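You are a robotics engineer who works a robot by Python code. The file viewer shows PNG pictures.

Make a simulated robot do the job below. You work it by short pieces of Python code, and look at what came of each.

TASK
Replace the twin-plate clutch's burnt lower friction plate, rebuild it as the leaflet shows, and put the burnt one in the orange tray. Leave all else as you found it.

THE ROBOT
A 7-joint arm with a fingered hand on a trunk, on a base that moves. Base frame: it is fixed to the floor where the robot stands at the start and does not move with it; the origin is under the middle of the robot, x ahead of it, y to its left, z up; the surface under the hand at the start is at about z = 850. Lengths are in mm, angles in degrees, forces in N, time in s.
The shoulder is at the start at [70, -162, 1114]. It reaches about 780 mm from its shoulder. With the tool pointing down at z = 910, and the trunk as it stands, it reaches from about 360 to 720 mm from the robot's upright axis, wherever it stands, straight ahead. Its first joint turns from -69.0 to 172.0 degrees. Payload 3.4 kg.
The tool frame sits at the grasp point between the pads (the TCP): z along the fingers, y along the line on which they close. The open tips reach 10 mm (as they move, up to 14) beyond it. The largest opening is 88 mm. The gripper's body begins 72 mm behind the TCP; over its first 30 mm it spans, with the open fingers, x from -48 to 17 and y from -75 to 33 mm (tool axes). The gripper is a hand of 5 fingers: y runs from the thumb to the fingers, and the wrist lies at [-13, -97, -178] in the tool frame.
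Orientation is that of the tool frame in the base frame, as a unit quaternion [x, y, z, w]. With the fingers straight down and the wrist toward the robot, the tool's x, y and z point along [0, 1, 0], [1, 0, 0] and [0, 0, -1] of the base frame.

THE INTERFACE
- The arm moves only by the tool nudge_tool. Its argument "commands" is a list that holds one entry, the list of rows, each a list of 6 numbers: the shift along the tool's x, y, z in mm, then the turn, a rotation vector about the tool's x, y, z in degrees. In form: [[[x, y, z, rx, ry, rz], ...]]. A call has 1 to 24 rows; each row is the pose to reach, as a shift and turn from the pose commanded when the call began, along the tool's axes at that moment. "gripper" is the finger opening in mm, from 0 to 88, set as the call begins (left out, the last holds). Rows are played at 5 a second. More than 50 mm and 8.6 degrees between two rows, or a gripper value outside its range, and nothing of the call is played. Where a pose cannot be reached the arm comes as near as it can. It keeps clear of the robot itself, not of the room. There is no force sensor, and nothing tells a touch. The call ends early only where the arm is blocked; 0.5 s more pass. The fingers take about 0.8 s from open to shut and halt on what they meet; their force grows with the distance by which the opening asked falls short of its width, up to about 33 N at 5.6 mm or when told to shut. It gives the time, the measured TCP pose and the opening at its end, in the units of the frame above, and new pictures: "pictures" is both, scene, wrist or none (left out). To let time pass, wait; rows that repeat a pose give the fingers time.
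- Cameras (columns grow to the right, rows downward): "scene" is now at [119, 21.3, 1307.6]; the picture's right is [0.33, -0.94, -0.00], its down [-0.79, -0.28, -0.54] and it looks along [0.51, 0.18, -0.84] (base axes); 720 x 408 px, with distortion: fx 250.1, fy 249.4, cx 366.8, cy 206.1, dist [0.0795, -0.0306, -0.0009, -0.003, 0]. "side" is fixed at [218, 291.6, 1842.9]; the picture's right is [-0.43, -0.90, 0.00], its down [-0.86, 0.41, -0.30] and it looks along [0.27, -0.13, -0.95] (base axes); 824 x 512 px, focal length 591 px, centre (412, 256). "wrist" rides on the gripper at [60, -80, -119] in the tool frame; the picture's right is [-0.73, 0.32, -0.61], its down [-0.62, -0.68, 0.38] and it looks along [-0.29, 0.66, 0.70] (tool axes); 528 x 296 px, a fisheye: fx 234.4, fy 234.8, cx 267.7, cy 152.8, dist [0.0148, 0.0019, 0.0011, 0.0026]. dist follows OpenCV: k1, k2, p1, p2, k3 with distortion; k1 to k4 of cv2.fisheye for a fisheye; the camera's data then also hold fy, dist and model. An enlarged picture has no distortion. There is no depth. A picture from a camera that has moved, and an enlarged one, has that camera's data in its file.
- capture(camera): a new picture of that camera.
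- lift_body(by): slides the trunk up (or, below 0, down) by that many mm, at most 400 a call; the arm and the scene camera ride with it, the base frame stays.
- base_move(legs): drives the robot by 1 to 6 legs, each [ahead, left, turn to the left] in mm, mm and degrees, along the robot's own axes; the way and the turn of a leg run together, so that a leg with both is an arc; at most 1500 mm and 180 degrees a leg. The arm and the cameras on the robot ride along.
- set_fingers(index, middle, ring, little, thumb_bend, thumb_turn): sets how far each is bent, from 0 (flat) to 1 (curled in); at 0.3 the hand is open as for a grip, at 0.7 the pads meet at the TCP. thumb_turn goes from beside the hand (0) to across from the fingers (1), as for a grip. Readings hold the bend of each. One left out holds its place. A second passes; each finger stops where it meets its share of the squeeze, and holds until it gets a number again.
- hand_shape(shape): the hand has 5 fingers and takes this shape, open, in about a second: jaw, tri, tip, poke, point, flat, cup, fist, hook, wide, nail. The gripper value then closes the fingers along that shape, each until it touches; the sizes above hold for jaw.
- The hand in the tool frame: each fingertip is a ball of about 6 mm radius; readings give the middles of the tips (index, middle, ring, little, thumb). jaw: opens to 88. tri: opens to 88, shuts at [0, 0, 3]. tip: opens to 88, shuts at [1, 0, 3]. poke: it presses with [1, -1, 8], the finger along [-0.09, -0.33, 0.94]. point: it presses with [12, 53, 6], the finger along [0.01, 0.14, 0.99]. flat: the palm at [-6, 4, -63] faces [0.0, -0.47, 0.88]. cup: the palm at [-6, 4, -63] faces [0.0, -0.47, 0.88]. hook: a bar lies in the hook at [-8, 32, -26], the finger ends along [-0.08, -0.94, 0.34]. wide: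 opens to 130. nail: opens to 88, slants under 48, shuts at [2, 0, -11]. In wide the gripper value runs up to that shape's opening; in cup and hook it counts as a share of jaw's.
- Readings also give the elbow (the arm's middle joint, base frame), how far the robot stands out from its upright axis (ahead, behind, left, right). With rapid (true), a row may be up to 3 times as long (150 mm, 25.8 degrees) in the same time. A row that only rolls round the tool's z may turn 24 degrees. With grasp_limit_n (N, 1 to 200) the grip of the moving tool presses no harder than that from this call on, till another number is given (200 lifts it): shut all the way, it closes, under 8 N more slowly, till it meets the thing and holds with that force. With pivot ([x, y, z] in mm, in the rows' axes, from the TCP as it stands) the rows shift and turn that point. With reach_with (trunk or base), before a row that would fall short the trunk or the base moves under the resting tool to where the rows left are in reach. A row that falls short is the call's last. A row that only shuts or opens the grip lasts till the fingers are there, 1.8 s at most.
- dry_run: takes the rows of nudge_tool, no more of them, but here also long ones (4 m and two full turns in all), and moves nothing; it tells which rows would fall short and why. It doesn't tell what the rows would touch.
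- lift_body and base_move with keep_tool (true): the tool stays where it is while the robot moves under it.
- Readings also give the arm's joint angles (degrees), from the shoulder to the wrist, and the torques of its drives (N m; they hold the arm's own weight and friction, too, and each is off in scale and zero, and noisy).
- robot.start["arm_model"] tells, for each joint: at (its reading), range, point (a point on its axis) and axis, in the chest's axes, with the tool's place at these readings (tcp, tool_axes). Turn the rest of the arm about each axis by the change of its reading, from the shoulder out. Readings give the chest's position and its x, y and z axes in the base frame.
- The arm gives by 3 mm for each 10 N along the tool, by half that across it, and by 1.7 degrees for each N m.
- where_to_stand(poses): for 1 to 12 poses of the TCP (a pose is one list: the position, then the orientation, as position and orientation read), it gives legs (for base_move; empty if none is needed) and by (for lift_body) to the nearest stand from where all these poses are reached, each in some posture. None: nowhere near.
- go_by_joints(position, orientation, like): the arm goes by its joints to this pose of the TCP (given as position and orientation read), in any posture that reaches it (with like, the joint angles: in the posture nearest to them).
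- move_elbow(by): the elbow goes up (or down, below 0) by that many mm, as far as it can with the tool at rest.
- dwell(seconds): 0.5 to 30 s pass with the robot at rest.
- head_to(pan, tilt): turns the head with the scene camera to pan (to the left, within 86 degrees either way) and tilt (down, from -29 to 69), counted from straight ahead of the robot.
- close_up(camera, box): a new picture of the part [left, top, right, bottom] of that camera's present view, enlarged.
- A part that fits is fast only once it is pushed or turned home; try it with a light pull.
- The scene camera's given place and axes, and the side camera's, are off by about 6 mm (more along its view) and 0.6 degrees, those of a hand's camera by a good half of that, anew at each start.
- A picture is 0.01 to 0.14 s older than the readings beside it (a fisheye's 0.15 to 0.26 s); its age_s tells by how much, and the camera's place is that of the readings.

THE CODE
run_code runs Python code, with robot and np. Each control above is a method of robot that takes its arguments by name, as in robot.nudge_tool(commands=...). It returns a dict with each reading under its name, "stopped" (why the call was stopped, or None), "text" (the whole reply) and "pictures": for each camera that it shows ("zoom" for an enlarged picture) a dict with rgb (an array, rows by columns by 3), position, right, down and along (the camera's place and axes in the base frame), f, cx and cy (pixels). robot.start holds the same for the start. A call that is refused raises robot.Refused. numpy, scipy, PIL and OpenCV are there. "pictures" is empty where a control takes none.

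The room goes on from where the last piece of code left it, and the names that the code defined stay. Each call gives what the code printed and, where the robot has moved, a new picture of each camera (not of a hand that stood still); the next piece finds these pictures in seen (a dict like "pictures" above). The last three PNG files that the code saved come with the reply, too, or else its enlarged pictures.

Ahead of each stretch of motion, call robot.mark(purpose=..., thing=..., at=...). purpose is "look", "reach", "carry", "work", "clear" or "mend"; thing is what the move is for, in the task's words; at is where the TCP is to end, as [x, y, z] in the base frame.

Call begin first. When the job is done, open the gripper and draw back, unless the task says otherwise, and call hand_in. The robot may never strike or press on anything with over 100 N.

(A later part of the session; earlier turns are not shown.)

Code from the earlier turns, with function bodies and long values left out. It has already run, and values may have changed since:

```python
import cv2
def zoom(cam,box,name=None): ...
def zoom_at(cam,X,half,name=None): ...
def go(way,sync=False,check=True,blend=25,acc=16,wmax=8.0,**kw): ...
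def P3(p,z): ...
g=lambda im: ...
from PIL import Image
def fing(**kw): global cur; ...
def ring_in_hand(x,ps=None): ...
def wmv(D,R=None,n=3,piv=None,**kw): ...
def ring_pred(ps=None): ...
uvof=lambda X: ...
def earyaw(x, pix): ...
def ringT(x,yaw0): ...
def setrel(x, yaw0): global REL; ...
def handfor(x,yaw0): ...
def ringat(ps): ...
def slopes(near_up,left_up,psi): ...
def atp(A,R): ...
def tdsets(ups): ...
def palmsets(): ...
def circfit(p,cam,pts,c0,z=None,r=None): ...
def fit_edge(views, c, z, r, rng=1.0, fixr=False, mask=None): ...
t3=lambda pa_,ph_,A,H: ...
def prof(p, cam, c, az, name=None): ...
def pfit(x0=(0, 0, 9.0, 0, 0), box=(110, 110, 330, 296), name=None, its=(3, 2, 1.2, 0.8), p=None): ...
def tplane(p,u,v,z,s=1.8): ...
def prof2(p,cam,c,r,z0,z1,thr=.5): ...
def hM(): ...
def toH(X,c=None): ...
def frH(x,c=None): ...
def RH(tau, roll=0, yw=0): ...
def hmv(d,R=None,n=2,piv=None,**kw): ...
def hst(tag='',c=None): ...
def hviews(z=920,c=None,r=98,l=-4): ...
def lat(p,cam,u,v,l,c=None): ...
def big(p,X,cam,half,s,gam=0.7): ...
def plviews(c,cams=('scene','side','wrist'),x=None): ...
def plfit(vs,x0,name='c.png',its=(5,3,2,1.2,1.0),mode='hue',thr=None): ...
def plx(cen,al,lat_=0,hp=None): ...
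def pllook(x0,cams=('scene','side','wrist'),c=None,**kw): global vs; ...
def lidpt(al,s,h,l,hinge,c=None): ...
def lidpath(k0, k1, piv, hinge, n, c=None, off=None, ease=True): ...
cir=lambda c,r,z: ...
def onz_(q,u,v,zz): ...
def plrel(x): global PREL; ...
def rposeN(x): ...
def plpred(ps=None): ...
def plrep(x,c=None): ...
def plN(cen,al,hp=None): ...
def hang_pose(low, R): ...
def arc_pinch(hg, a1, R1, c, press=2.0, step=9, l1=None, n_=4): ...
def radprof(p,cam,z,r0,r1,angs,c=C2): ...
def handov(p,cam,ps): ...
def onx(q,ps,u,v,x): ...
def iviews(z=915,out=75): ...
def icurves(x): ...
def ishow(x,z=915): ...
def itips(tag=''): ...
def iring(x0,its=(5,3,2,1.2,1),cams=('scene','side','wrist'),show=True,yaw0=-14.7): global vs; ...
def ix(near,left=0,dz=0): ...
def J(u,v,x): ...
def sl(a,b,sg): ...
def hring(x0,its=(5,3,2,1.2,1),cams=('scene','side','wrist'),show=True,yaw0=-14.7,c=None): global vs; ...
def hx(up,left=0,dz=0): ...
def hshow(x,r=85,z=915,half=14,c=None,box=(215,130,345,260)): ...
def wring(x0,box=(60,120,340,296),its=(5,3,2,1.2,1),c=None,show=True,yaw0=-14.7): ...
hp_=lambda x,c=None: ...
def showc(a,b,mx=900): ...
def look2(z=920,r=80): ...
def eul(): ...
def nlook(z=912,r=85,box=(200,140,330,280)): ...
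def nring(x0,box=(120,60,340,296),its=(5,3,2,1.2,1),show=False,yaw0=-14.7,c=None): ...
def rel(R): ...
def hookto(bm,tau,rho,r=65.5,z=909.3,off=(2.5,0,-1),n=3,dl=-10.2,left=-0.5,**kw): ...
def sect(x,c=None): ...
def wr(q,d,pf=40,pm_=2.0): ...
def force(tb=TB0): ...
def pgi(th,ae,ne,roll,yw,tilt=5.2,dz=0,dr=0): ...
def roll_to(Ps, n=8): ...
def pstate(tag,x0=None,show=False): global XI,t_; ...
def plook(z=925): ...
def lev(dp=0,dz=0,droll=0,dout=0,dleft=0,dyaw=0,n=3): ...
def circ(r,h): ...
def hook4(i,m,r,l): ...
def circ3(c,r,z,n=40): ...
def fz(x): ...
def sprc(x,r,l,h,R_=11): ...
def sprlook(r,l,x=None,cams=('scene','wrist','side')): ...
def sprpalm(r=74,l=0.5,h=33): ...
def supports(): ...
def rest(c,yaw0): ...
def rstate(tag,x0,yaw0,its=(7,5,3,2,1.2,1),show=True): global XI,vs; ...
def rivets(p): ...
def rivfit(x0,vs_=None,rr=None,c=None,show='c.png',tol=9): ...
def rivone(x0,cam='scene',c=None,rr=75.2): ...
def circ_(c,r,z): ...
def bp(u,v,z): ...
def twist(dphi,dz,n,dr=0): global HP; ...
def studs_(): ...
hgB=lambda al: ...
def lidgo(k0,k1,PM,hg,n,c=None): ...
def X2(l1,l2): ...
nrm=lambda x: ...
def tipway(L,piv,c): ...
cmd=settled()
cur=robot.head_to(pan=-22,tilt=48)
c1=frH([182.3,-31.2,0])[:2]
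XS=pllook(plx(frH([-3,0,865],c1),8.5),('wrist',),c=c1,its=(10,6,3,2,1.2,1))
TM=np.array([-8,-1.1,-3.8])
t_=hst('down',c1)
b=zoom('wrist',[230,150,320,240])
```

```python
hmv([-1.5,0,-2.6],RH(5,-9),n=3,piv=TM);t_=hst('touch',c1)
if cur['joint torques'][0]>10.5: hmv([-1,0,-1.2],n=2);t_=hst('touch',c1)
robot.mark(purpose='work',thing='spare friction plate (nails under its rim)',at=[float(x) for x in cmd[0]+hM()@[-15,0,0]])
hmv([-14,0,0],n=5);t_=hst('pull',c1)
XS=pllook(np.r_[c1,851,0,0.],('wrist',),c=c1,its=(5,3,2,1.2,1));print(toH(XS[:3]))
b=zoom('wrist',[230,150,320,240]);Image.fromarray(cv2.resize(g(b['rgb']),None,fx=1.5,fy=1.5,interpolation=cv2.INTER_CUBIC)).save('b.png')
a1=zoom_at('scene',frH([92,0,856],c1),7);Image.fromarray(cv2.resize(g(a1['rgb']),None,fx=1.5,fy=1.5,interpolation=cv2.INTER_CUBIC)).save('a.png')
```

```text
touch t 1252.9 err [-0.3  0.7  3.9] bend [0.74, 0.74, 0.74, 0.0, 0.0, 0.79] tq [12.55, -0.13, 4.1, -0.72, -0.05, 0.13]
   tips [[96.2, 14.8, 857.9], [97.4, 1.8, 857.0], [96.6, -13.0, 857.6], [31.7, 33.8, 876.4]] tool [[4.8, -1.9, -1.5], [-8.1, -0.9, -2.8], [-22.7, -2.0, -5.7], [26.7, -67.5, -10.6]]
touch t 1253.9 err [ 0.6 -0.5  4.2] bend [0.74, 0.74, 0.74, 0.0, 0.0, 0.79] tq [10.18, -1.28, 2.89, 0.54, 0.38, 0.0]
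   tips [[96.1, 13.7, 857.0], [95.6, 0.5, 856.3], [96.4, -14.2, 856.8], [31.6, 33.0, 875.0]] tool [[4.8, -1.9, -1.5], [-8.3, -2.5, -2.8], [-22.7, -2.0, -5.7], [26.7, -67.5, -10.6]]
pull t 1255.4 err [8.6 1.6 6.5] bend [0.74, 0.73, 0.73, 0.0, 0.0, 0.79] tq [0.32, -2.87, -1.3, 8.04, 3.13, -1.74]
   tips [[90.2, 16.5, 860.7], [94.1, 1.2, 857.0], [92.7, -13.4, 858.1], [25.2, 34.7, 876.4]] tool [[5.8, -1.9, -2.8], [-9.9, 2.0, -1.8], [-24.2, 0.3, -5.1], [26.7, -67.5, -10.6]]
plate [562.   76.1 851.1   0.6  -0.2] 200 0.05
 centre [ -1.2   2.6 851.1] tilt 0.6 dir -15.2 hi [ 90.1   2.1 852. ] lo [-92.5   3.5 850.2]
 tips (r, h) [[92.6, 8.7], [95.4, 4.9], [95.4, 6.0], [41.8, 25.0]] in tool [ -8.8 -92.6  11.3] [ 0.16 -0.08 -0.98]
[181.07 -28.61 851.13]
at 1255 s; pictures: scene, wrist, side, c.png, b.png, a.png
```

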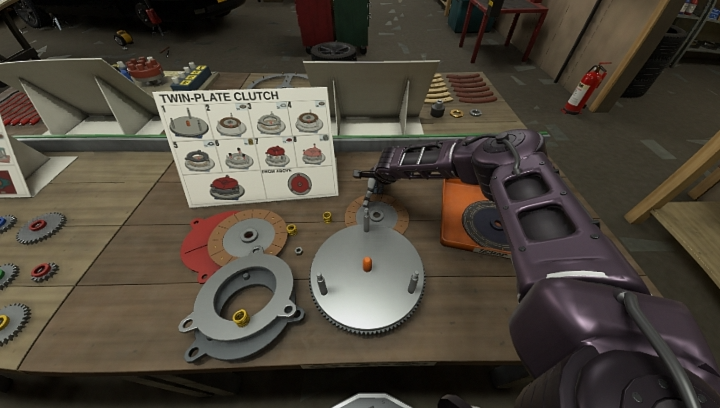

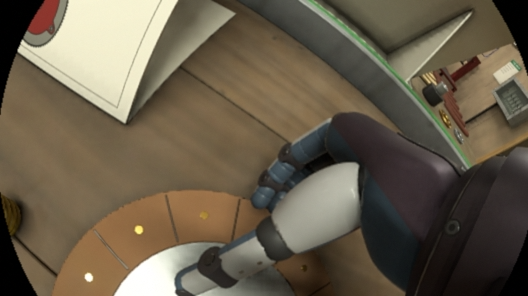

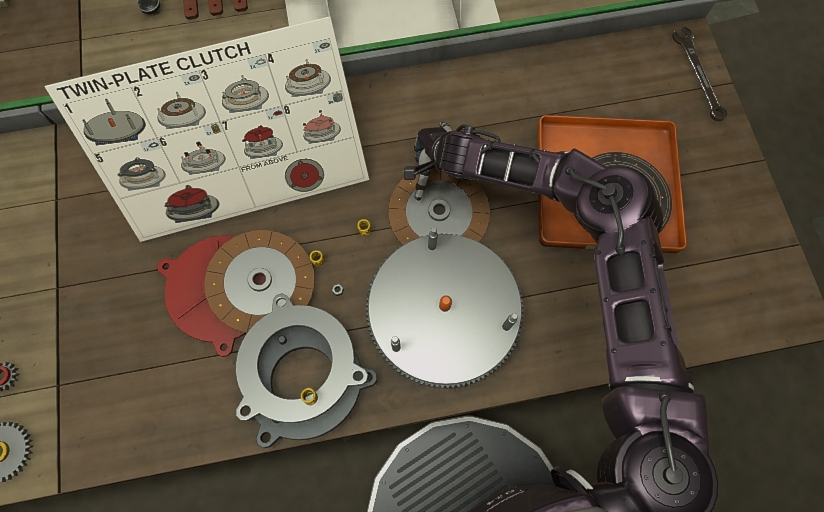

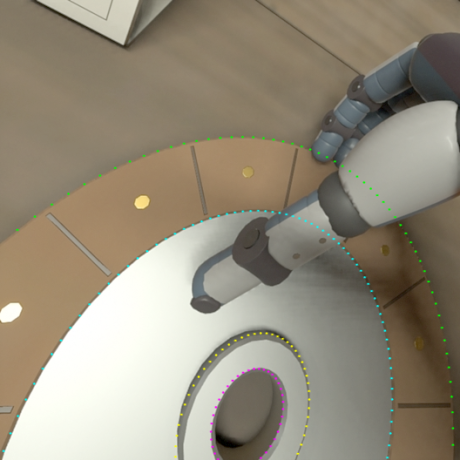

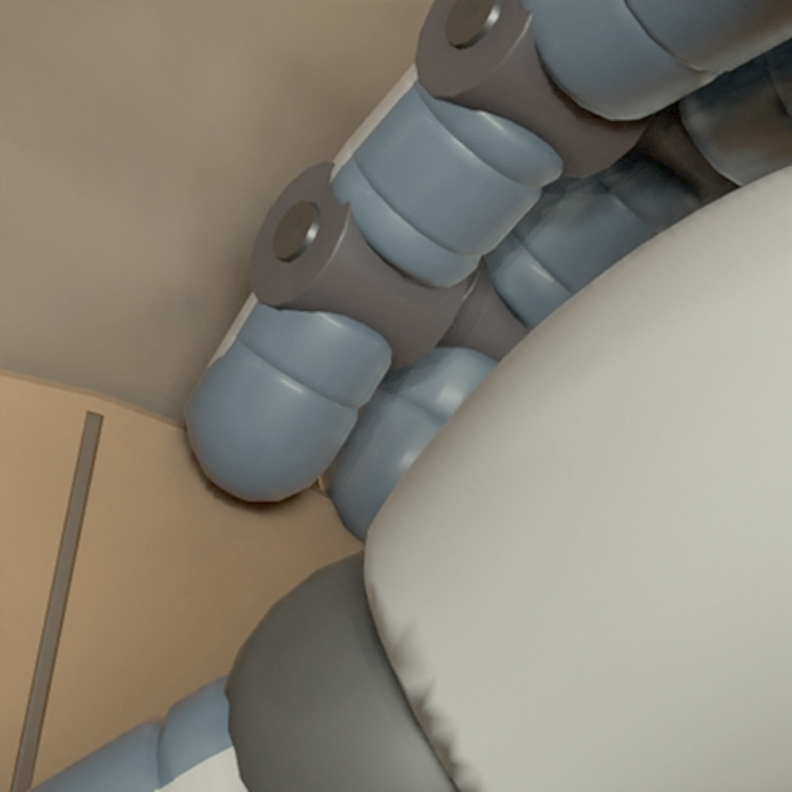

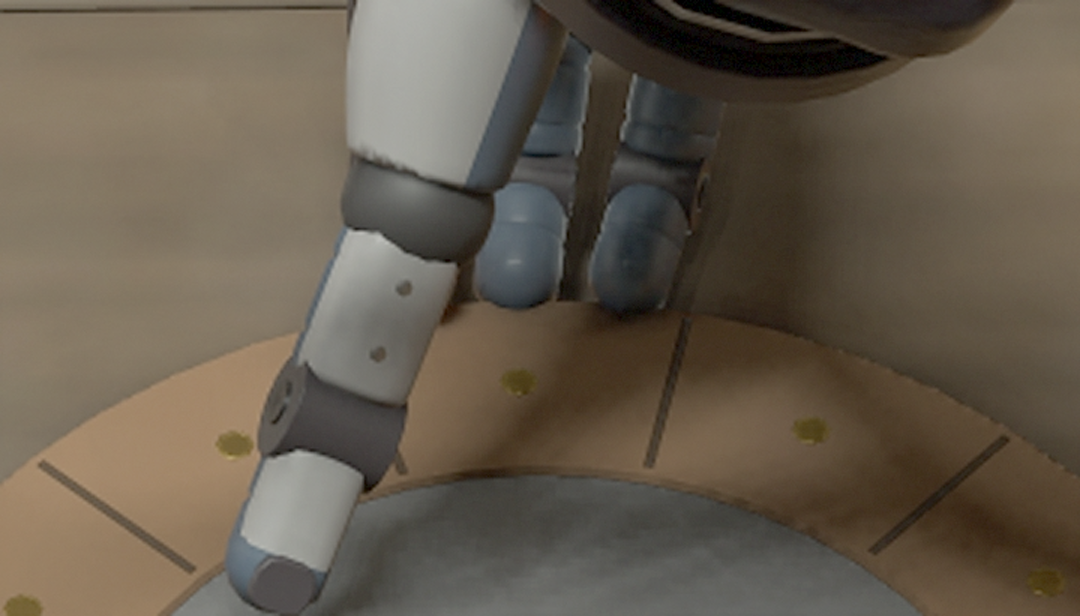

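```python
fing(index=0.71,thumb_turn=0.8);t_=hst('index back',c1)
hmv([-1,0,-2.5],RH(5,-11),n=3,piv=[-9.9,2,-1.8]);t_=hst('press',c1)
XS=pllook(np.r_[c1,851,0,0.],('wrist',),c=c1,its=(5,3,2,1.2,1),name=None)
hmv([-1,0,4],RH(15,-12),n=5,piv=[-15,0,-2.5]);t_=hst('pitch',c1)
XS=pllook(np.r_[c1,851,0,0.],('wrist',),c=c1,its=(5,3,2,1.2,1),name=None)
b=zoom('wrist',[230,150,320,240]);Image.fromarray(cv2.resize(g(b['rgb']),None,fx=1.5,fy=1.5,interpolation=cv2.INTER_CUBIC)).save('b.png')
a1=zoom_at('scene',frH([92,0,856],c1),7);Image.fromarray(cv2.resize(g(a1['rgb']),None,fx=1.5,fy=1.5,interpolation=cv2.INTER_CUBIC)).save('a.png')
```

```text
1256.8 bend [0.71, 0.72, 0.73, 0.0, 0.0, 0.79] tips [[8.6, 5.4, 1.9], [-10.3, 4.1, -1.1], [-23.3, 0.5, -4.0], [26.7, -67.5, -10.6]] None
index back t 1256.8 err [7.5 0.2 7.9] bend [0.71, 0.72, 0.73, 0.0, 0.0, 0.79] tq [0.54, -3.65, -0.03, 7.37, 2.76, -1.33]
   tips [[96.0, 18.8, 857.5], [95.1, -0.4, 857.5], [91.8, -13.8, 858.5], [24.0, 33.1, 877.9]] tool [[8.6, 5.4, 1.9], [-10.3, 4.1, -1.1], [-23.3, 0.5, -4.0], [26.7, -67.5, -10.6]]
press t 1257.9 err [9.6 2.2 8.3] bend [0.72, 0.73, 0.74, 0.0, 0.0, 0.79] tq [-1.23, -1.82, -2.76, 6.78, 2.67, -2.55]
   tips [[93.2, 20.3, 857.6], [94.9, 2.5, 856.9], [92.3, -12.3, 857.3], [25.1, 34.1, 877.2]] tool [[8.5, 1.4, 0.5], [-9.1, 2.7, -2.4], [-23.5, -0.3, -5.6], [26.7, -67.5, -10.6]]
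plate [562.9  77.1 850.8   0.3  -0.1] 198 0.05
 centre [ -0.7   3.8 850.8] tilt 0.3 dir -18.5 hi [ 90.4  -2.3 851.3] lo [-91.8   9.5 850.2]
 tips (r, h) [[95.3, 6.3], [95.6, 5.5], [94.4, 6.0], [39.9, 26.3]] in tool [ -8.  -92.1  11.2] [ 0.2  -0.08 -0.98]
pitch t 1259.5 err [9.7 0.1 5.4] bend [0.72, 0.72, 0.74, 0.0, 0.0, 0.79] tq [3.46, -4.3, 0.94, 6.25, 2.72, -4.01]
   tips [[92.3, 14.8, 857.6], [94.2, -2.3, 856.7], [92.1, -14.4, 858.2], [27.4, 28.9, 889.9]] tool [[4.8, 2.1, 1.0], [-12.1, 2.9, -2.2], [-23.5, -0.3, -5.6], [26.7, -67.5, -10.6]]
plate [561.8  75.8 853.4   0.5  -0.3] 206 0.05
 centre [ -1.4   2.2 853.4] tilt 0.6 dir -29.4 hi [ 86.9 -21.2 854.4] lo [-89.7  25.2 852.4]
 tips (r, h) [[94.6, 3.2], [95.7, 2.3], [94.9, 3.8], [39.5, 36.2]] in tool [ -6.9 -88.6  25.4] [ 0.22 -0.25 -0.94]
at 1259 s; pictures: scene, wrist, side, b.png, a.png
```

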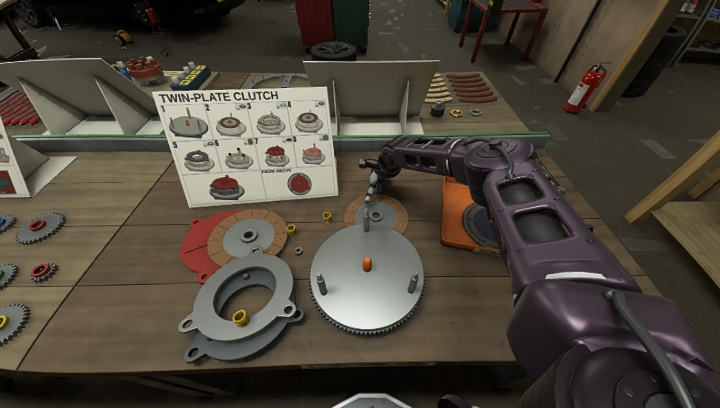

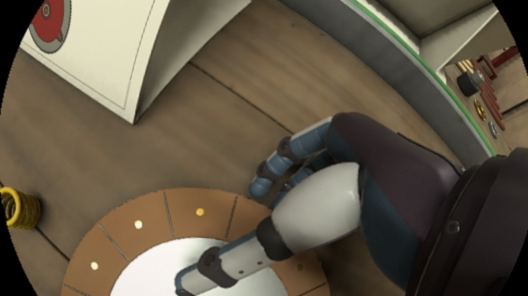

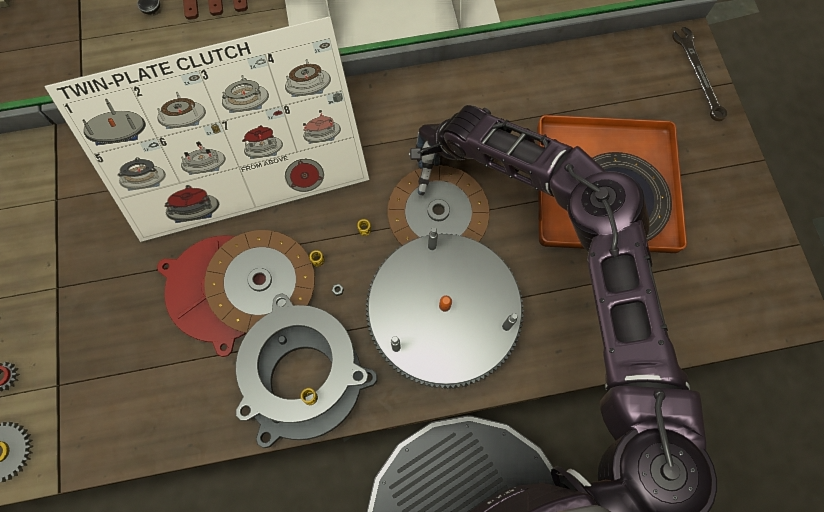

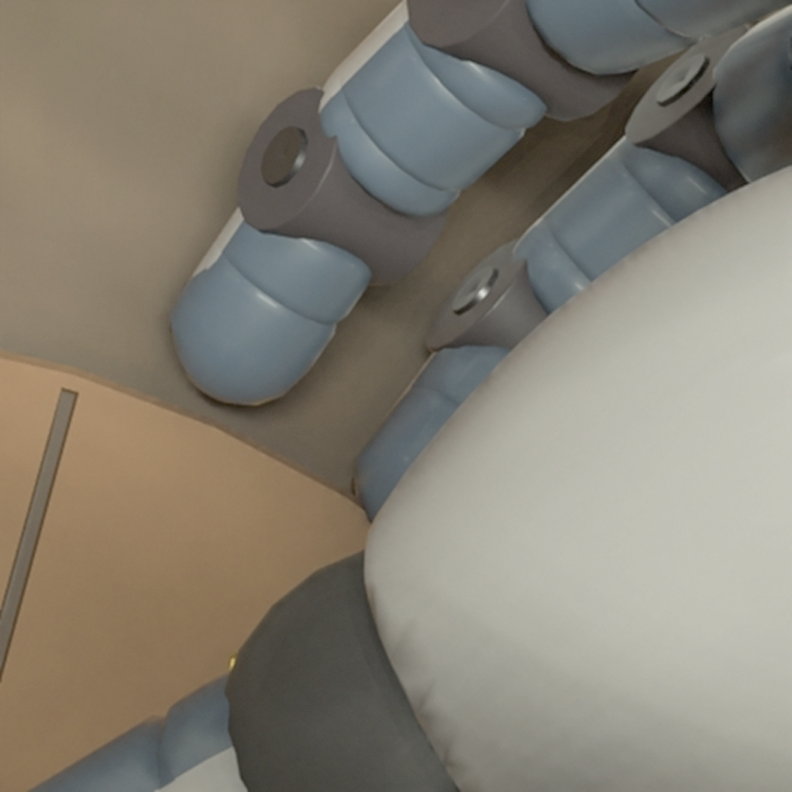

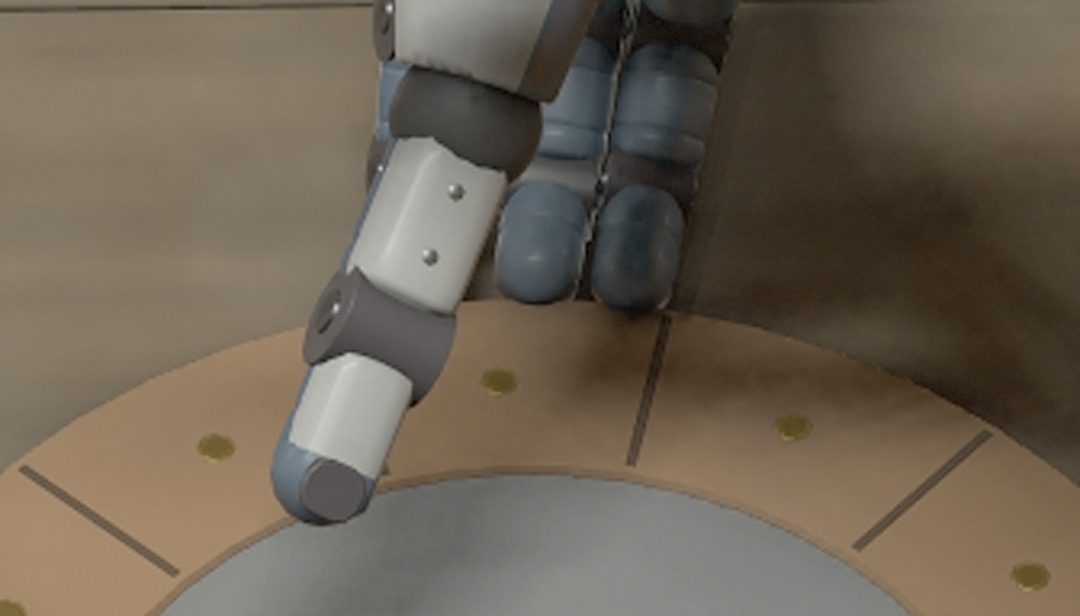

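```python
hmv([0.5,0,13],RH(18,-11),n=6,piv=[-17,1,-3.5]);t_=hst('lift',c1)
XS=pllook(plx(P3(c1,857),3),('wrist',),c=c1,its=(6,4,2,1.2,1),name=None)
if np.hypot(*XS[3:5])>1.5:
    hmv([-1.5,0,17],RH(19,-4),n=7,piv=[-17,1,-3.5]);t_=hst('lift',c1)
    XS=pllook(plx(frH([-3,2,866],c1),8.5),('wrist',),c=c1,its=(10,6,3,2,1.2,1))
b=zoom('wrist',[230,150,320,240]);Image.fromarray(cv2.resize(g(b['rgb']),None,fx=1.5,fy=1.5,interpolation=cv2.INTER_CUBIC)).save('b.png')
a1=zoom_at('scene',frH([92,0,870],c1),9);Image.fromarray(cv2.resize(g(a1['rgb']),None,fx=1.5,fy=1.5,interpolation=cv2.INTER_CUBIC)).save('a.png')
```

```text
lift t 1261.2 err [3.2 0.2 1.2] bend [0.73, 0.66, 0.74, 0.0, 0.0, 0.79] tq [10.72, -0.95, 3.43, 1.66, 1.08, -1.68]
   tips [[83.4, 14.7, 868.5], [94.3, 6.1, 860.5], [84.3, -13.1, 868.2], [23.5, 30.1, 902.0]] tool [[5.2, -1.3, -0.5], [-4.8, 11.0, 2.1], [-22.1, -1.9, -5.7], [26.7, -67.5, -10.6]]
plate [563.   80.  852.7   0.7  -0.6] 232 0.05
 centre [ -1.3   6.6 852.7] tilt 0.9 dir -40.0 hi [ 81.2 -32.5 854.1] lo [-83.9  45.3 851.3]
 tips (r, h) [[85.3, 14.3], [95.7, 6.0], [88.2, 13.7], [34.2, 48.7]] in tool [ -5.6 -77.9  38.2] [ 0.2  -0.31 -0.93]
at 1261 s; pictures: scene, wrist, side, b.png, a.png
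```

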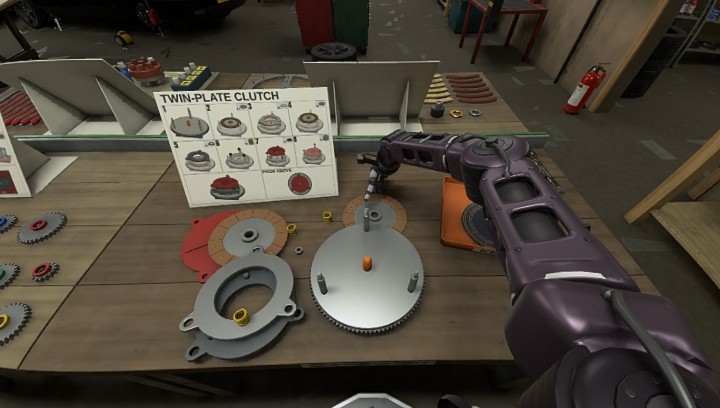

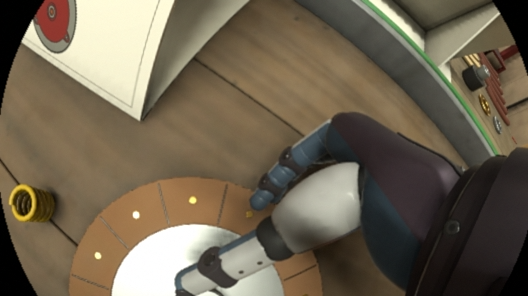

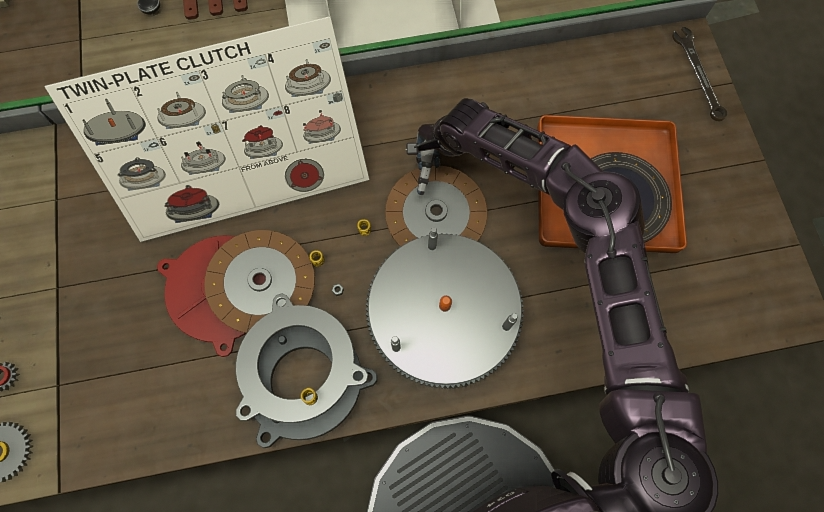

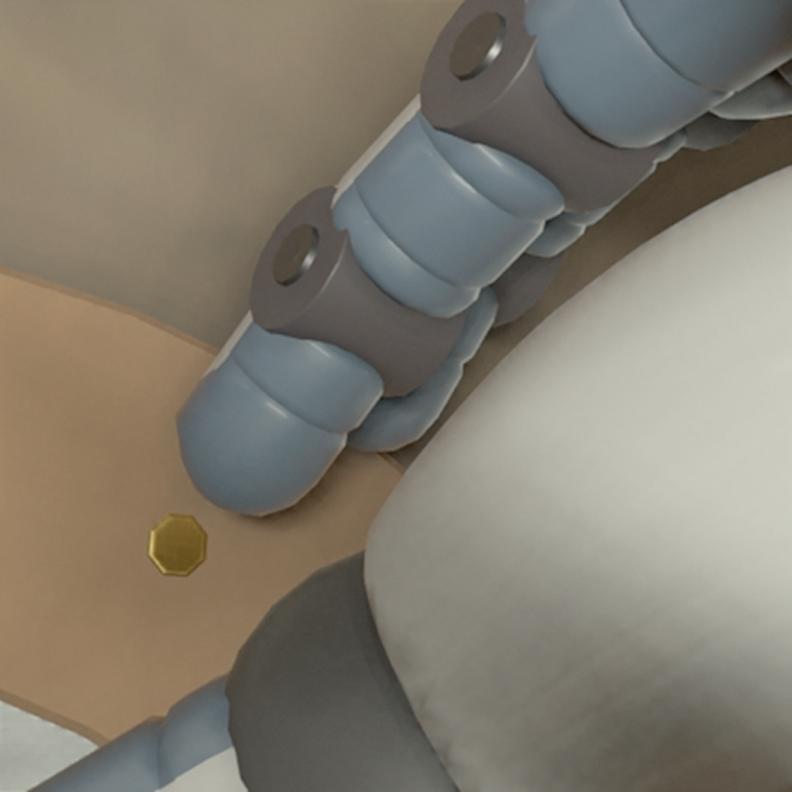

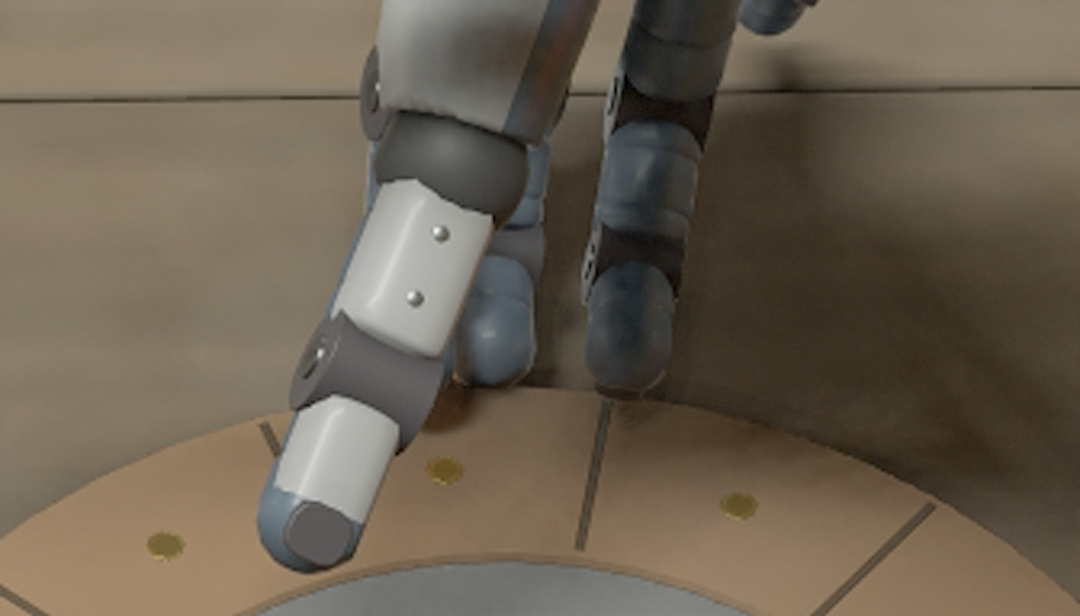

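```python
robot.mark(purpose='mend',thing='spare friction plate (take its rim again)',at=[float(x) for x in frH([92,25,850],c1)])
R_=RH(5,-13);TR=np.array([-22,-5.5,-8.5])
ok=go([(cmd[0]+hM()@[17,0,-2],cmd[1],7,4),(frH([104,5,884],c1)-R_@TR,R_,14)],acc=7)
fing(index=0.0,middle=0.0,ring=0.765,thumb_turn=0.85)
cur=robot.dwell(seconds=0.5);t_=hst('open',c1)
XS=pllook(np.r_[c1,851,0,0.],('wrist','side'),c=c1,its=(8,5,3,2,1.2,1),name=None);print(toH(XS[:3]))
```

```text
t 1263.4 tcp [675.11  74.73 882.2 ] yaw -13.4 tilt [-1.48 13.9 ] err [0.15 1.51 1.97] (end [0.04 2.68 1.87] ) gap 59.9 q [84.9, 35.5, -117.1, 58.3, 80.0, -32.0, 61.7] tq [14.55, 0.31, 4.48, -1.22, -0.05, 0.43, -0.06]
1264.7 bend [0.22, 0.21, 0.76, 0.0, 0.09, 0.8] tips [[8.1, 59.0, -1.8], [-9.2, 62.2, 3.3], [-21.6, -5.3, -8.9], [21.2, -64.1, -5.9]] None
open t 1265.2 err [-0.5  1.9  1.8] bend [0.05, 0.02, 0.76, 0.0, 0.08, 0.8] tq [14.09, -0.21, 4.29, -1.33, -0.03, 0.38]
   tips [[186.5, 37.1, 894.2], [195.3, 20.3, 885.6], [103.8, 7.1, 886.2], [44.8, 48.2, 898.0]] tool [[9.2, 77.1, -17.2], [-9.1, 86.2, -13.4], [-21.6, -5.3, -8.9], [21.2, -64.1, -5.9]]
plate [563.2  80.3 852.    1.3  -0.8] 513 0.15
 centre [ -1.2   7.  852. ] tilt 1.6 dir -31.2 hi [ 86.4 -18.7 854.4] lo [-88.6  33.  849.5]
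 tips (r, h) [[191.0, 37.6], [197.7, 28.6], [105.8, 31.5], [62.4, 45.1]] in tool [ -29.3 -106.9   33.5] [ 0.23 -0.11 -0.97]
[181.15 -24.23 851.96]
at 1265 s; pictures: scene, wrist, side, 5322_zoom.png, 5324_zoom.png
```

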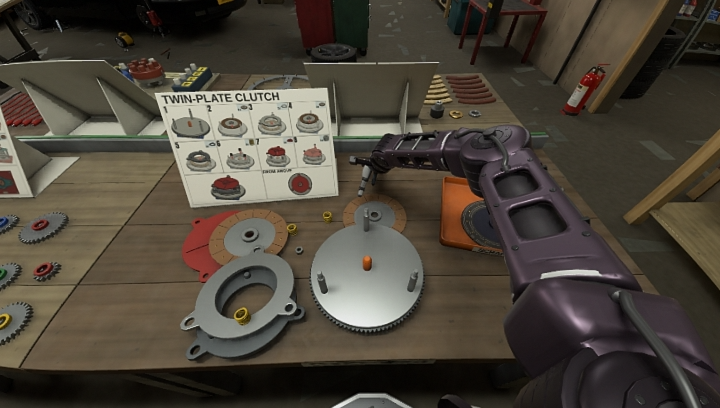

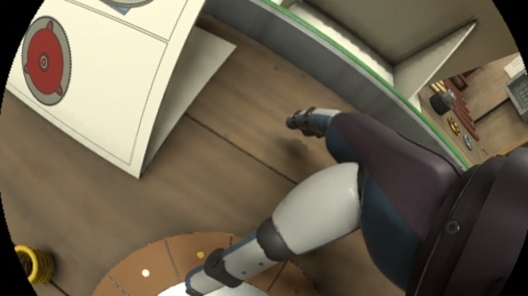

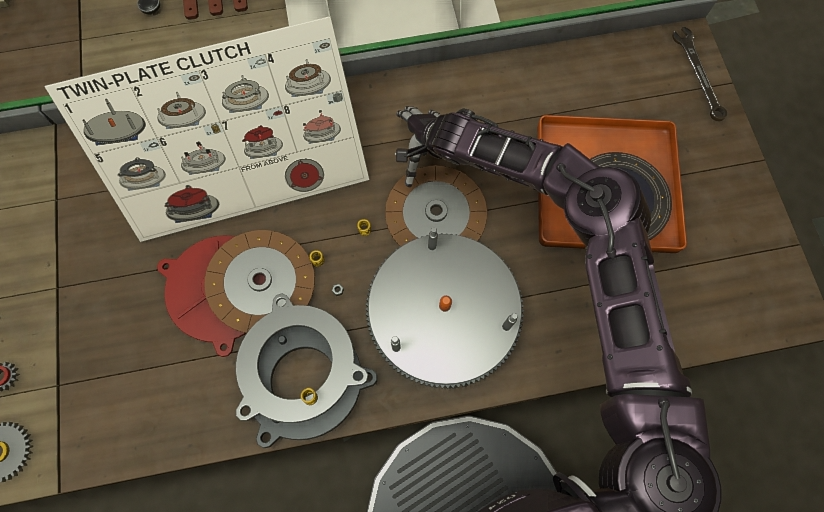

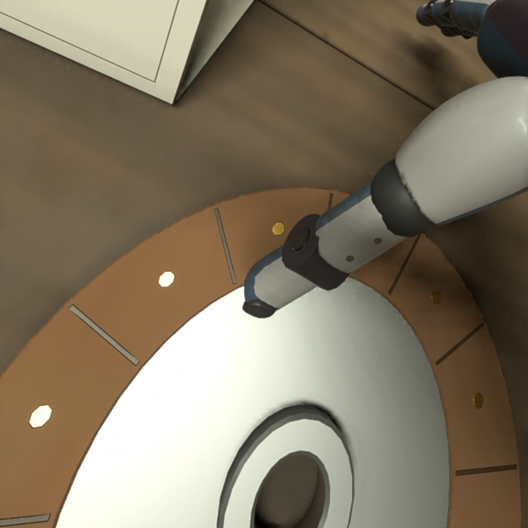

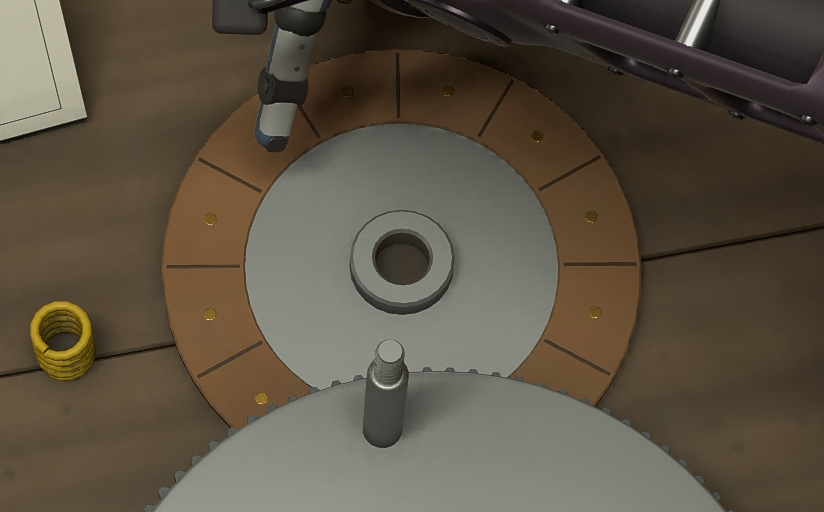

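```python
c1=frH([181.8,-24.5,0])[:2];t_=hst('',c1);TR=np.array([-21.6,-5.3,-8.9])
hmv([98.5-t_[2,0],0-t_[2,1],860-t_[2,2]],RH(3.5,-13),n=6,piv=TR);t_=hst('near',c1)
hmv([96.5-t_[2,0],-t_[2,1],856.3-t_[2,2]],n=2);t_=hst('touch',c1)
robot.mark(purpose='work',thing='spare friction plate (nail under its rim)',at=[float(x) for x in cmd[0]+hM()@[-12,0,-4]])
hmv([-1.5,0,-3.0],n=2);t_=hst('press',c1)
hmv([-10,0,-1.2],n=4);t_=hst('pull',c1)
XS=pllook(np.r_[c1,851,0,0.],('wrist',),c=c1,its=(5,3,2,1.2,1),name=None)
a1=zoom_at('scene',frH([92,0,856],c1),7);Image.fromarray(cv2.resize(g(a1['rgb']),None,fx=1.5,fy=1.5,interpolation=cv2.INTER_CUBIC)).save('a.png')
```

```text
t 1265.2 err [-0.5  1.9  1.8] bend [0.05, 0.02, 0.76, 0.0, 0.08, 0.8] tq [14.09, -0.21, 4.29, -1.33, -0.03, 0.38]
   tips [[187.0, 30.4, 894.2], [195.8, 13.6, 885.6], [104.3, 0.4, 886.2], [45.3, 41.5, 898.0]] tool [[9.2, 77.1, -17.2], [-9.1, 86.2, -13.4], [-21.6, -5.3, -8.9], [21.2, -64.1, -5.9]]
near t 1266.8 err [-1.2  0.7  1.5] bend [0.0, 0.01, 0.76, 0.0, 0.07, 0.8] tq [13.89, 0.64, 4.26, -1.21, -0.14, 0.4]
   tips [[185.0, 27.9, 873.3], [192.7, 10.3, 864.9], [97.8, -1.1, 859.7], [38.8, 40.1, 870.9]] tool [[9.8, 81.3, -21.0], [-9.3, 89.2, -17.4], [-21.6, -5.3, -8.9], [21.1, -64.3, -6.6]]
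touch t 1267.8 err [-0.1  0.4  1.3] bend [0.0, 0.01, 0.76, 0.0, 0.06, 0.8] tq [14.4, 0.45, 4.0, -1.3, -0.08, 0.24]
   tips [[184.7, 28.8, 869.8], [192.4, 11.1, 861.5], [97.6, -0.3, 856.1], [38.5, 40.9, 867.2]] tool [[9.8, 81.3, -21.0], [-9.3, 89.2, -17.4], [-21.6, -5.3, -8.9], [21.1, -64.3, -6.6]]
press t 1268.7 err [-0.3  0.6  3.6] bend [0.0, 0.01, 0.76, 0.0, 0.05, 0.8] tq [12.46, 0.01, 3.52, -0.76, 0.17, 0.04]
   tips [[183.1, 29.1, 869.2], [190.7, 11.4, 860.9], [96.0, 0.2, 856.4], [36.8, 41.1, 866.4]] tool [[9.8, 81.3, -21.0], [-9.3, 89.2, -17.4], [-21.1, -5.3, -9.8], [21.1, -64.3, -6.6]]
pull t 1270.1 err [ 5.6 -0.7  6.8] bend [0.0, 0.01, 0.75, 0.0, 0.05, 0.8] tq [4.03, -1.49, 0.36, 3.83, 1.53, -0.97]
   tips [[178.8, 28.0, 871.8], [186.6, 10.3, 863.6], [94.5, -0.3, 855.5], [32.6, 39.7, 867.9]] tool [[9.8, 81.3, -21.0], [-9.3, 89.2, -17.4], [-21.0, -2.5, -6.9], [21.1, -64.3, -6.6]]
plate [562.8  79.7 850.    0.5  -0. ] 188 0.05
 centre [ -0.8  -0.4 850. ] tilt 0.5 dir -3.5 hi [ 88.7  17.3 850.8] lo [-90.3 -18.6 849.1]
 tips (r, h) [[182.1, 20.1], [187.8, 11.9], [95.4, 4.7], [52.3, 17.6]] in tool [-21.9 -97.4   3.7] [ 0.22 -0.06 -0.97]
at 1270 s; pictures: scene, wrist, side, a.png
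```

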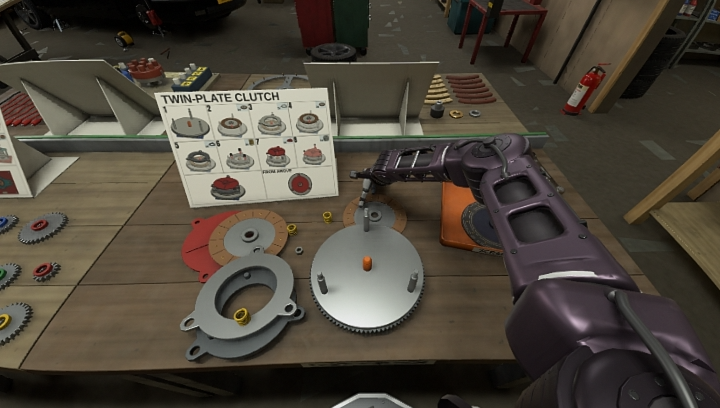

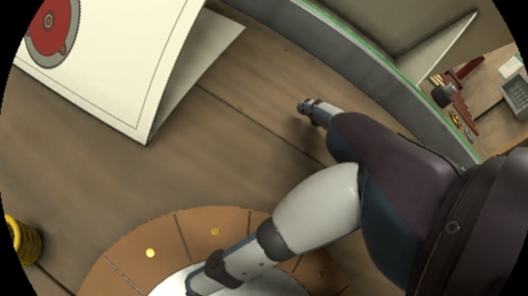

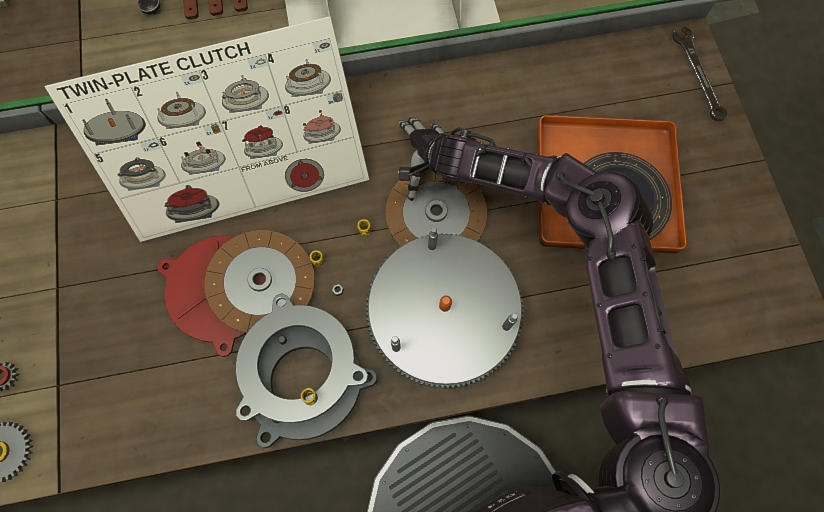

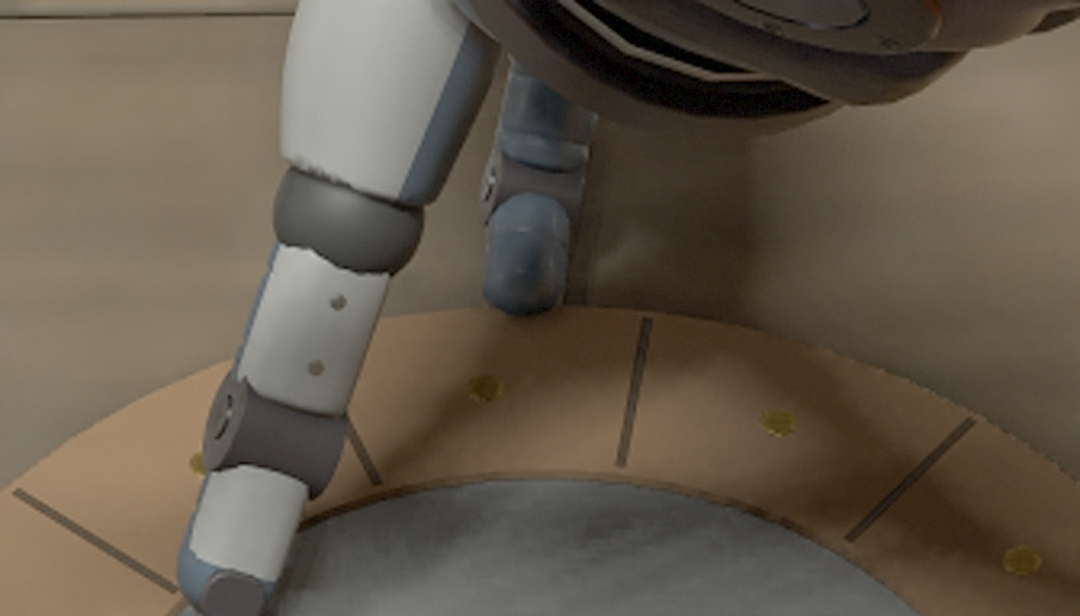

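```python
TR=np.array([-20.7,-3,-5.5])
hmv([-1.5,0,2.5],RH(8.5,-13),n=3,piv=TR);t_=hst('pitch',c1)
hmv([0,0,10],RH(14,-12),n=5,piv=TR);t_=hst('lift',c1)
XS=pllook(plx(P3(c1,855),2.3),('wrist',),c=c1,its=(6,4,2,1.2,1),name=None)
if np.hypot(*XS[3:5])>1.6 and t_[2,0]>90:
    hmv([-2,0,24],RH(15,-3),n=9,piv=[-22,0,-5]);t_=hst('lift',c1)
    XS=pllook(plx(frH([-2,0,867],c1),10),('wrist',),c=c1,its=(10,6,3,2,1.2,1))
a1=zoom_at('scene',frH([92,0,875],c1),9);Image.fromarray(cv2.resize(g(a1['rgb']),None,fx=1.5,fy=1.5,interpolation=cv2.INTER_CUBIC)).save('a.png')
```

```text
pitch t 1271.2 err [ 5.9 -0.4  4.7] bend [0.0, 0.0, 0.75, 0.0, 0.04, 0.8] tq [7.24, -1.96, 2.37, 2.82, 1.34, -1.46]
   tips [[178.1, 30.4, 865.1], [185.2, 13.2, 855.6], [94.2, 0.1, 857.1], [31.8, 38.4, 873.5]] tool [[9.8, 81.3, -21.0], [-9.2, 88.9, -16.7], [-20.6, -2.0, -8.2], [21.1, -64.3, -6.6]]
lift t 1272.8 err [3.9 0.1 4.3] bend [0.0, 0.01, 0.74, 0.0, 0.04, 0.8] tq [9.37, -0.73, 2.04, 2.25, 1.2, -1.73]
   tips [[176.1, 32.4, 866.5], [181.1, 15.7, 854.9], [93.0, -0.7, 863.5], [29.7, 37.9, 888.4]] tool [[9.8, 81.3, -21.0], [-9.0, 87.8, -14.6], [-22.6, -0.7, -5.8], [20.9, -65.7, -6.8]]
plate [563.3  80.2 858.    3.4  -1. ] 203 0.05
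 centre [ -0.5   0.2 858. ] tilt 3.5 dir -17.2 hi [ 90.5  -3.5 863.7] lo [-91.5   4.3 852.4]
 tips (r, h) [[179.7, -2.4], [181.7, -14.3], [93.7, -0.3], [49.4, 28.6]] in tool [-22.2 -90.4  21.3] [ 0.22 -0.28 -0.93]
lift t 1275.2 err [4.8 0.9 3.5] bend [0.0, 0.0, 0.77, 0.0, 0.03, 0.8] tq [9.58, -1.57, 2.99, 2.38, 1.77, -2.07]
   tips [[174.9, 33.5, 882.5], [180.6, 15.5, 874.9], [89.1, 0.9, 894.2], [29.1, 42.3, 906.8]] tool [[9.8, 81.3, -21.0], [-8.6, 88.4, -16.0], [-21.5, -5.3, -12.1], [20.9, -65.7, -6.8]]
plate [563.4  82.  872.2  11.7  -4.3] 215 0.05
 centre [ -0.9   2.  872.2] tilt 12.4 dir -19.9 hi [ 87.9  -6.3 891.8] lo [-89.7   9.9 852.6]
 tips (r, h) [[176.9, -26.8], [178.5, -35.9], [92.6, 2.3], [54.1, 28.2]] in tool [-21.1 -86.7  32.1] [ 0.07 -0.45 -0.89]
at 1275 s; pictures: scene, wrist, side, c.png, a.png
```

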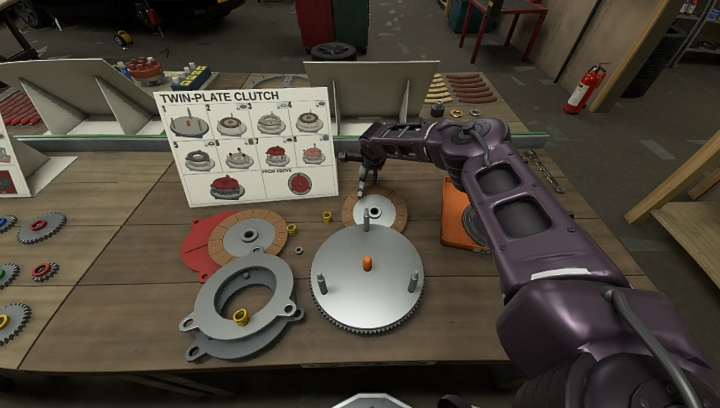

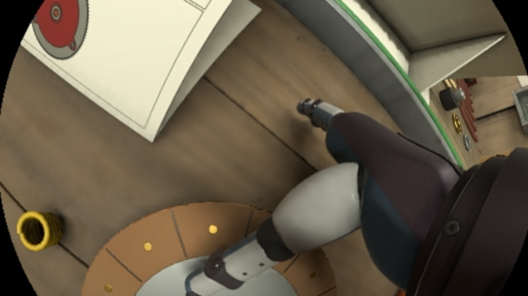

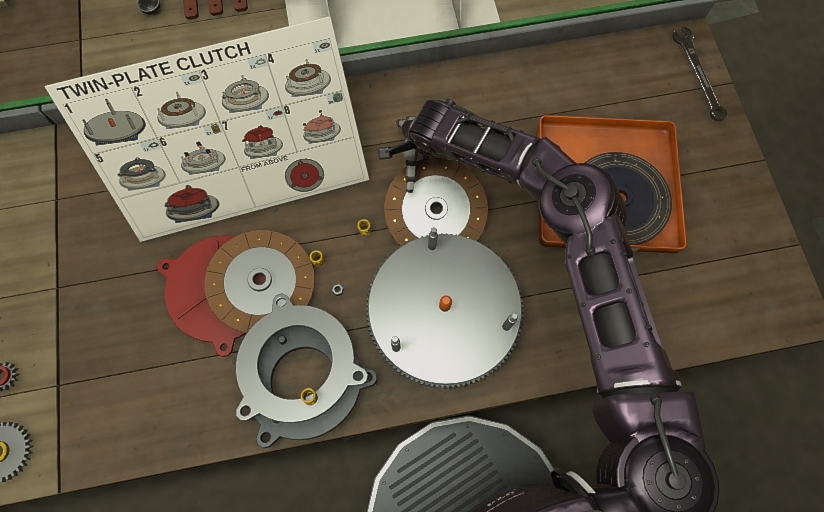

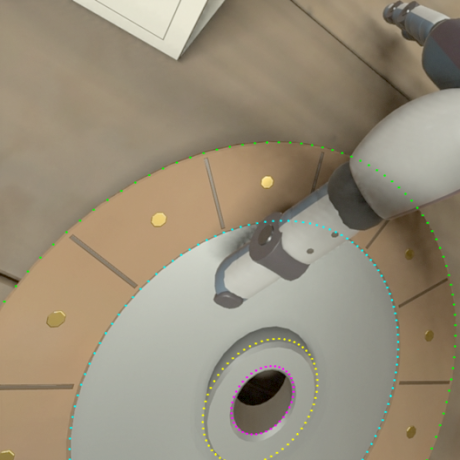

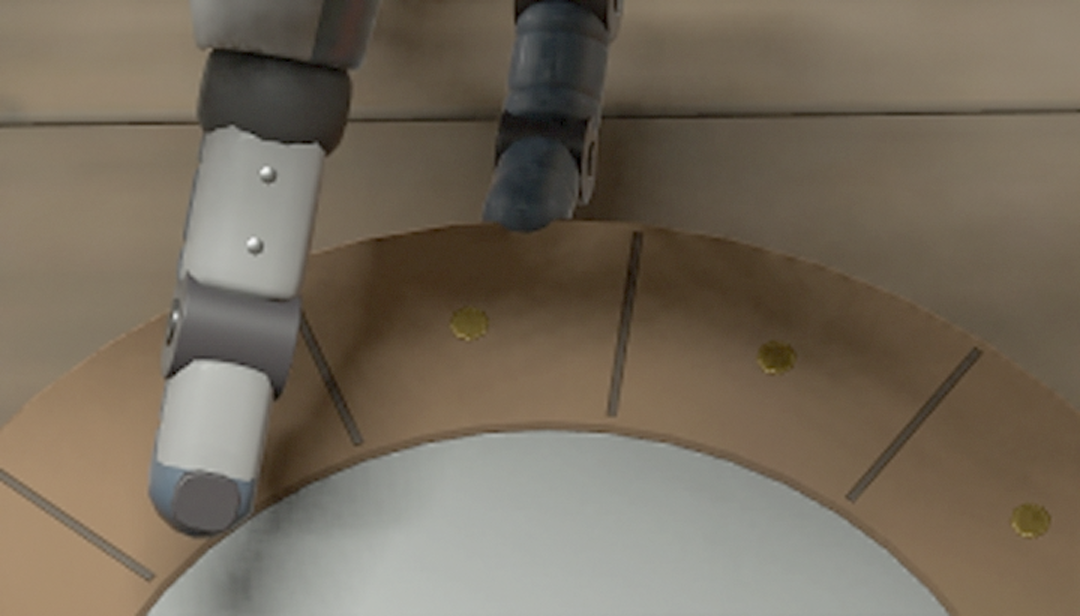

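```python
fing(index=0.725,middle=0.73,thumb_turn=0.8);t_=hst('round',c1)
hmv([-1,-1,0],RH(15,7),n=4,piv=[-21.5,-5,-11]);t_=hst('roll',c1)
XS=pllook(XS,('wrist',),c=c1,its=(10,6,3,2,1.2,1),name=None)
assert np.hypot(*XS[3:5])>7
fing(index=0.765,middle=0.77,thumb_turn=0.8);t_=hst('under',c1)
XS=pllook(XS,('wrist',),c=c1,its=(10,6,3,2,1.2,1))
a1=zoom_at('scene',frH([88,10,890],c1),9);Image.fromarray(cv2.resize(g(a1['rgb']),None,fx=1.5,fy=1.5,interpolation=cv2.INTER_CUBIC)).save('a.png')
b=zoom('wrist',[230,150,320,240]);Image.fromarray(cv2.resize(g(b['rgb']),None,fx=1.5,fy=1.5,interpolation=cv2.INTER_CUBIC)).save('b.png')
```

```text
1276.6 bend [0.55, 0.6, 0.77, 0.0, 0.07, 0.76] tips [[7.2, 21.2, 5.7], [-8.8, 15.8, 5.2], [-21.8, -4.5, -10.8], [26.6, -64.5, -7.6]] None
round t 1276.6 err [4.8 0.8 3.8] bend [0.55, 0.6, 0.77, 0.0, 0.07, 0.76] tq [9.34, -2.19, 2.89, 2.16, 1.83, -2.13]
   tips [[110.0, 30.9, 872.2], [105.0, 14.8, 873.2], [89.6, 0.5, 893.0], [30.4, 47.8, 907.8]] tool [[7.2, 21.2, 5.7], [-8.8, 15.8, 5.2], [-21.8, -4.5, -10.8], [26.6, -64.5, -7.6]]
roll t 1278.1 err [4.7 1.  3.6] bend [0.72, 0.73, 0.77, 0.0, 0.06, 0.76] tq [8.92, -2.66, 2.97, 1.82, 1.89, -2.09]
   tips [[91.2, 23.5, 877.2], [90.0, 12.8, 881.1], [89.2, 1.0, 894.6], [29.4, 48.6, 899.6]] tool [[3.7, 1.5, 0.8], [-7.4, -0.4, -1.4], [-20.7, -4.4, -12.8], [26.6, -64.5, -7.6]]
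plate [562.   82.6 871.   12.1  -4.1] 199 0.05
 centre [ -2.4   2.1 871. ] tilt 12.8 dir -18.5 hi [ 86.5  -3.8 891.2] lo [-91.2   7.7 850.9]
 tips (r, h) [[95.1, -14.3], [93.0, -10.4], [94.6, 2.8], [59.3, 21.5]] in tool [-15.9 -86.9  33.3] [-0.1  -0.46 -0.88]
1279.5 bend [0.76, 0.76, 0.74, 0.0, 0.05, 0.76] tips [[3.8, -5.1, -5.0], [-7.9, -3.6, -6.1], [-21.8, -0.7, -7.5], [26.6, -64.5, -7.6]] None
under t 1279.5 err [-0.8  1.3 -0.1] bend [0.76, 0.76, 0.74, 0.0, 0.05, 0.76] tq [16.78, -0.55, 3.98, -2.22, -0.38, 0.23]
   tips [[80.9, 24.8, 880.7], [82.6, 13.3, 882.8], [85.8, -0.4, 885.1], [24.2, 49.5, 896.0]] tool [[3.8, -5.1, -5.0], [-7.9, -3.6, -6.1], [-21.8, -0.7, -7.5], [26.6, -64.5, -7.6]]
plate [563.8  84.2 869.5  11.2  -3.3] 207 0.05
 centre [ -1.    4.2 869.5] tilt 11.7 dir -16.1 hi [ 88.4   2.1 887.9] lo [-90.4   6.6 851. ]
 tips (r, h) [[85.6, -4.4], [85.7, -2.8], [89.0, -1.4], [54.4, 22.0]] in tool [-14.8 -80.8  30.7] [-0.11 -0.45 -0.89]
at 1281 s; pictures: scene, wrist, side, c.png, a.png, b.png
```

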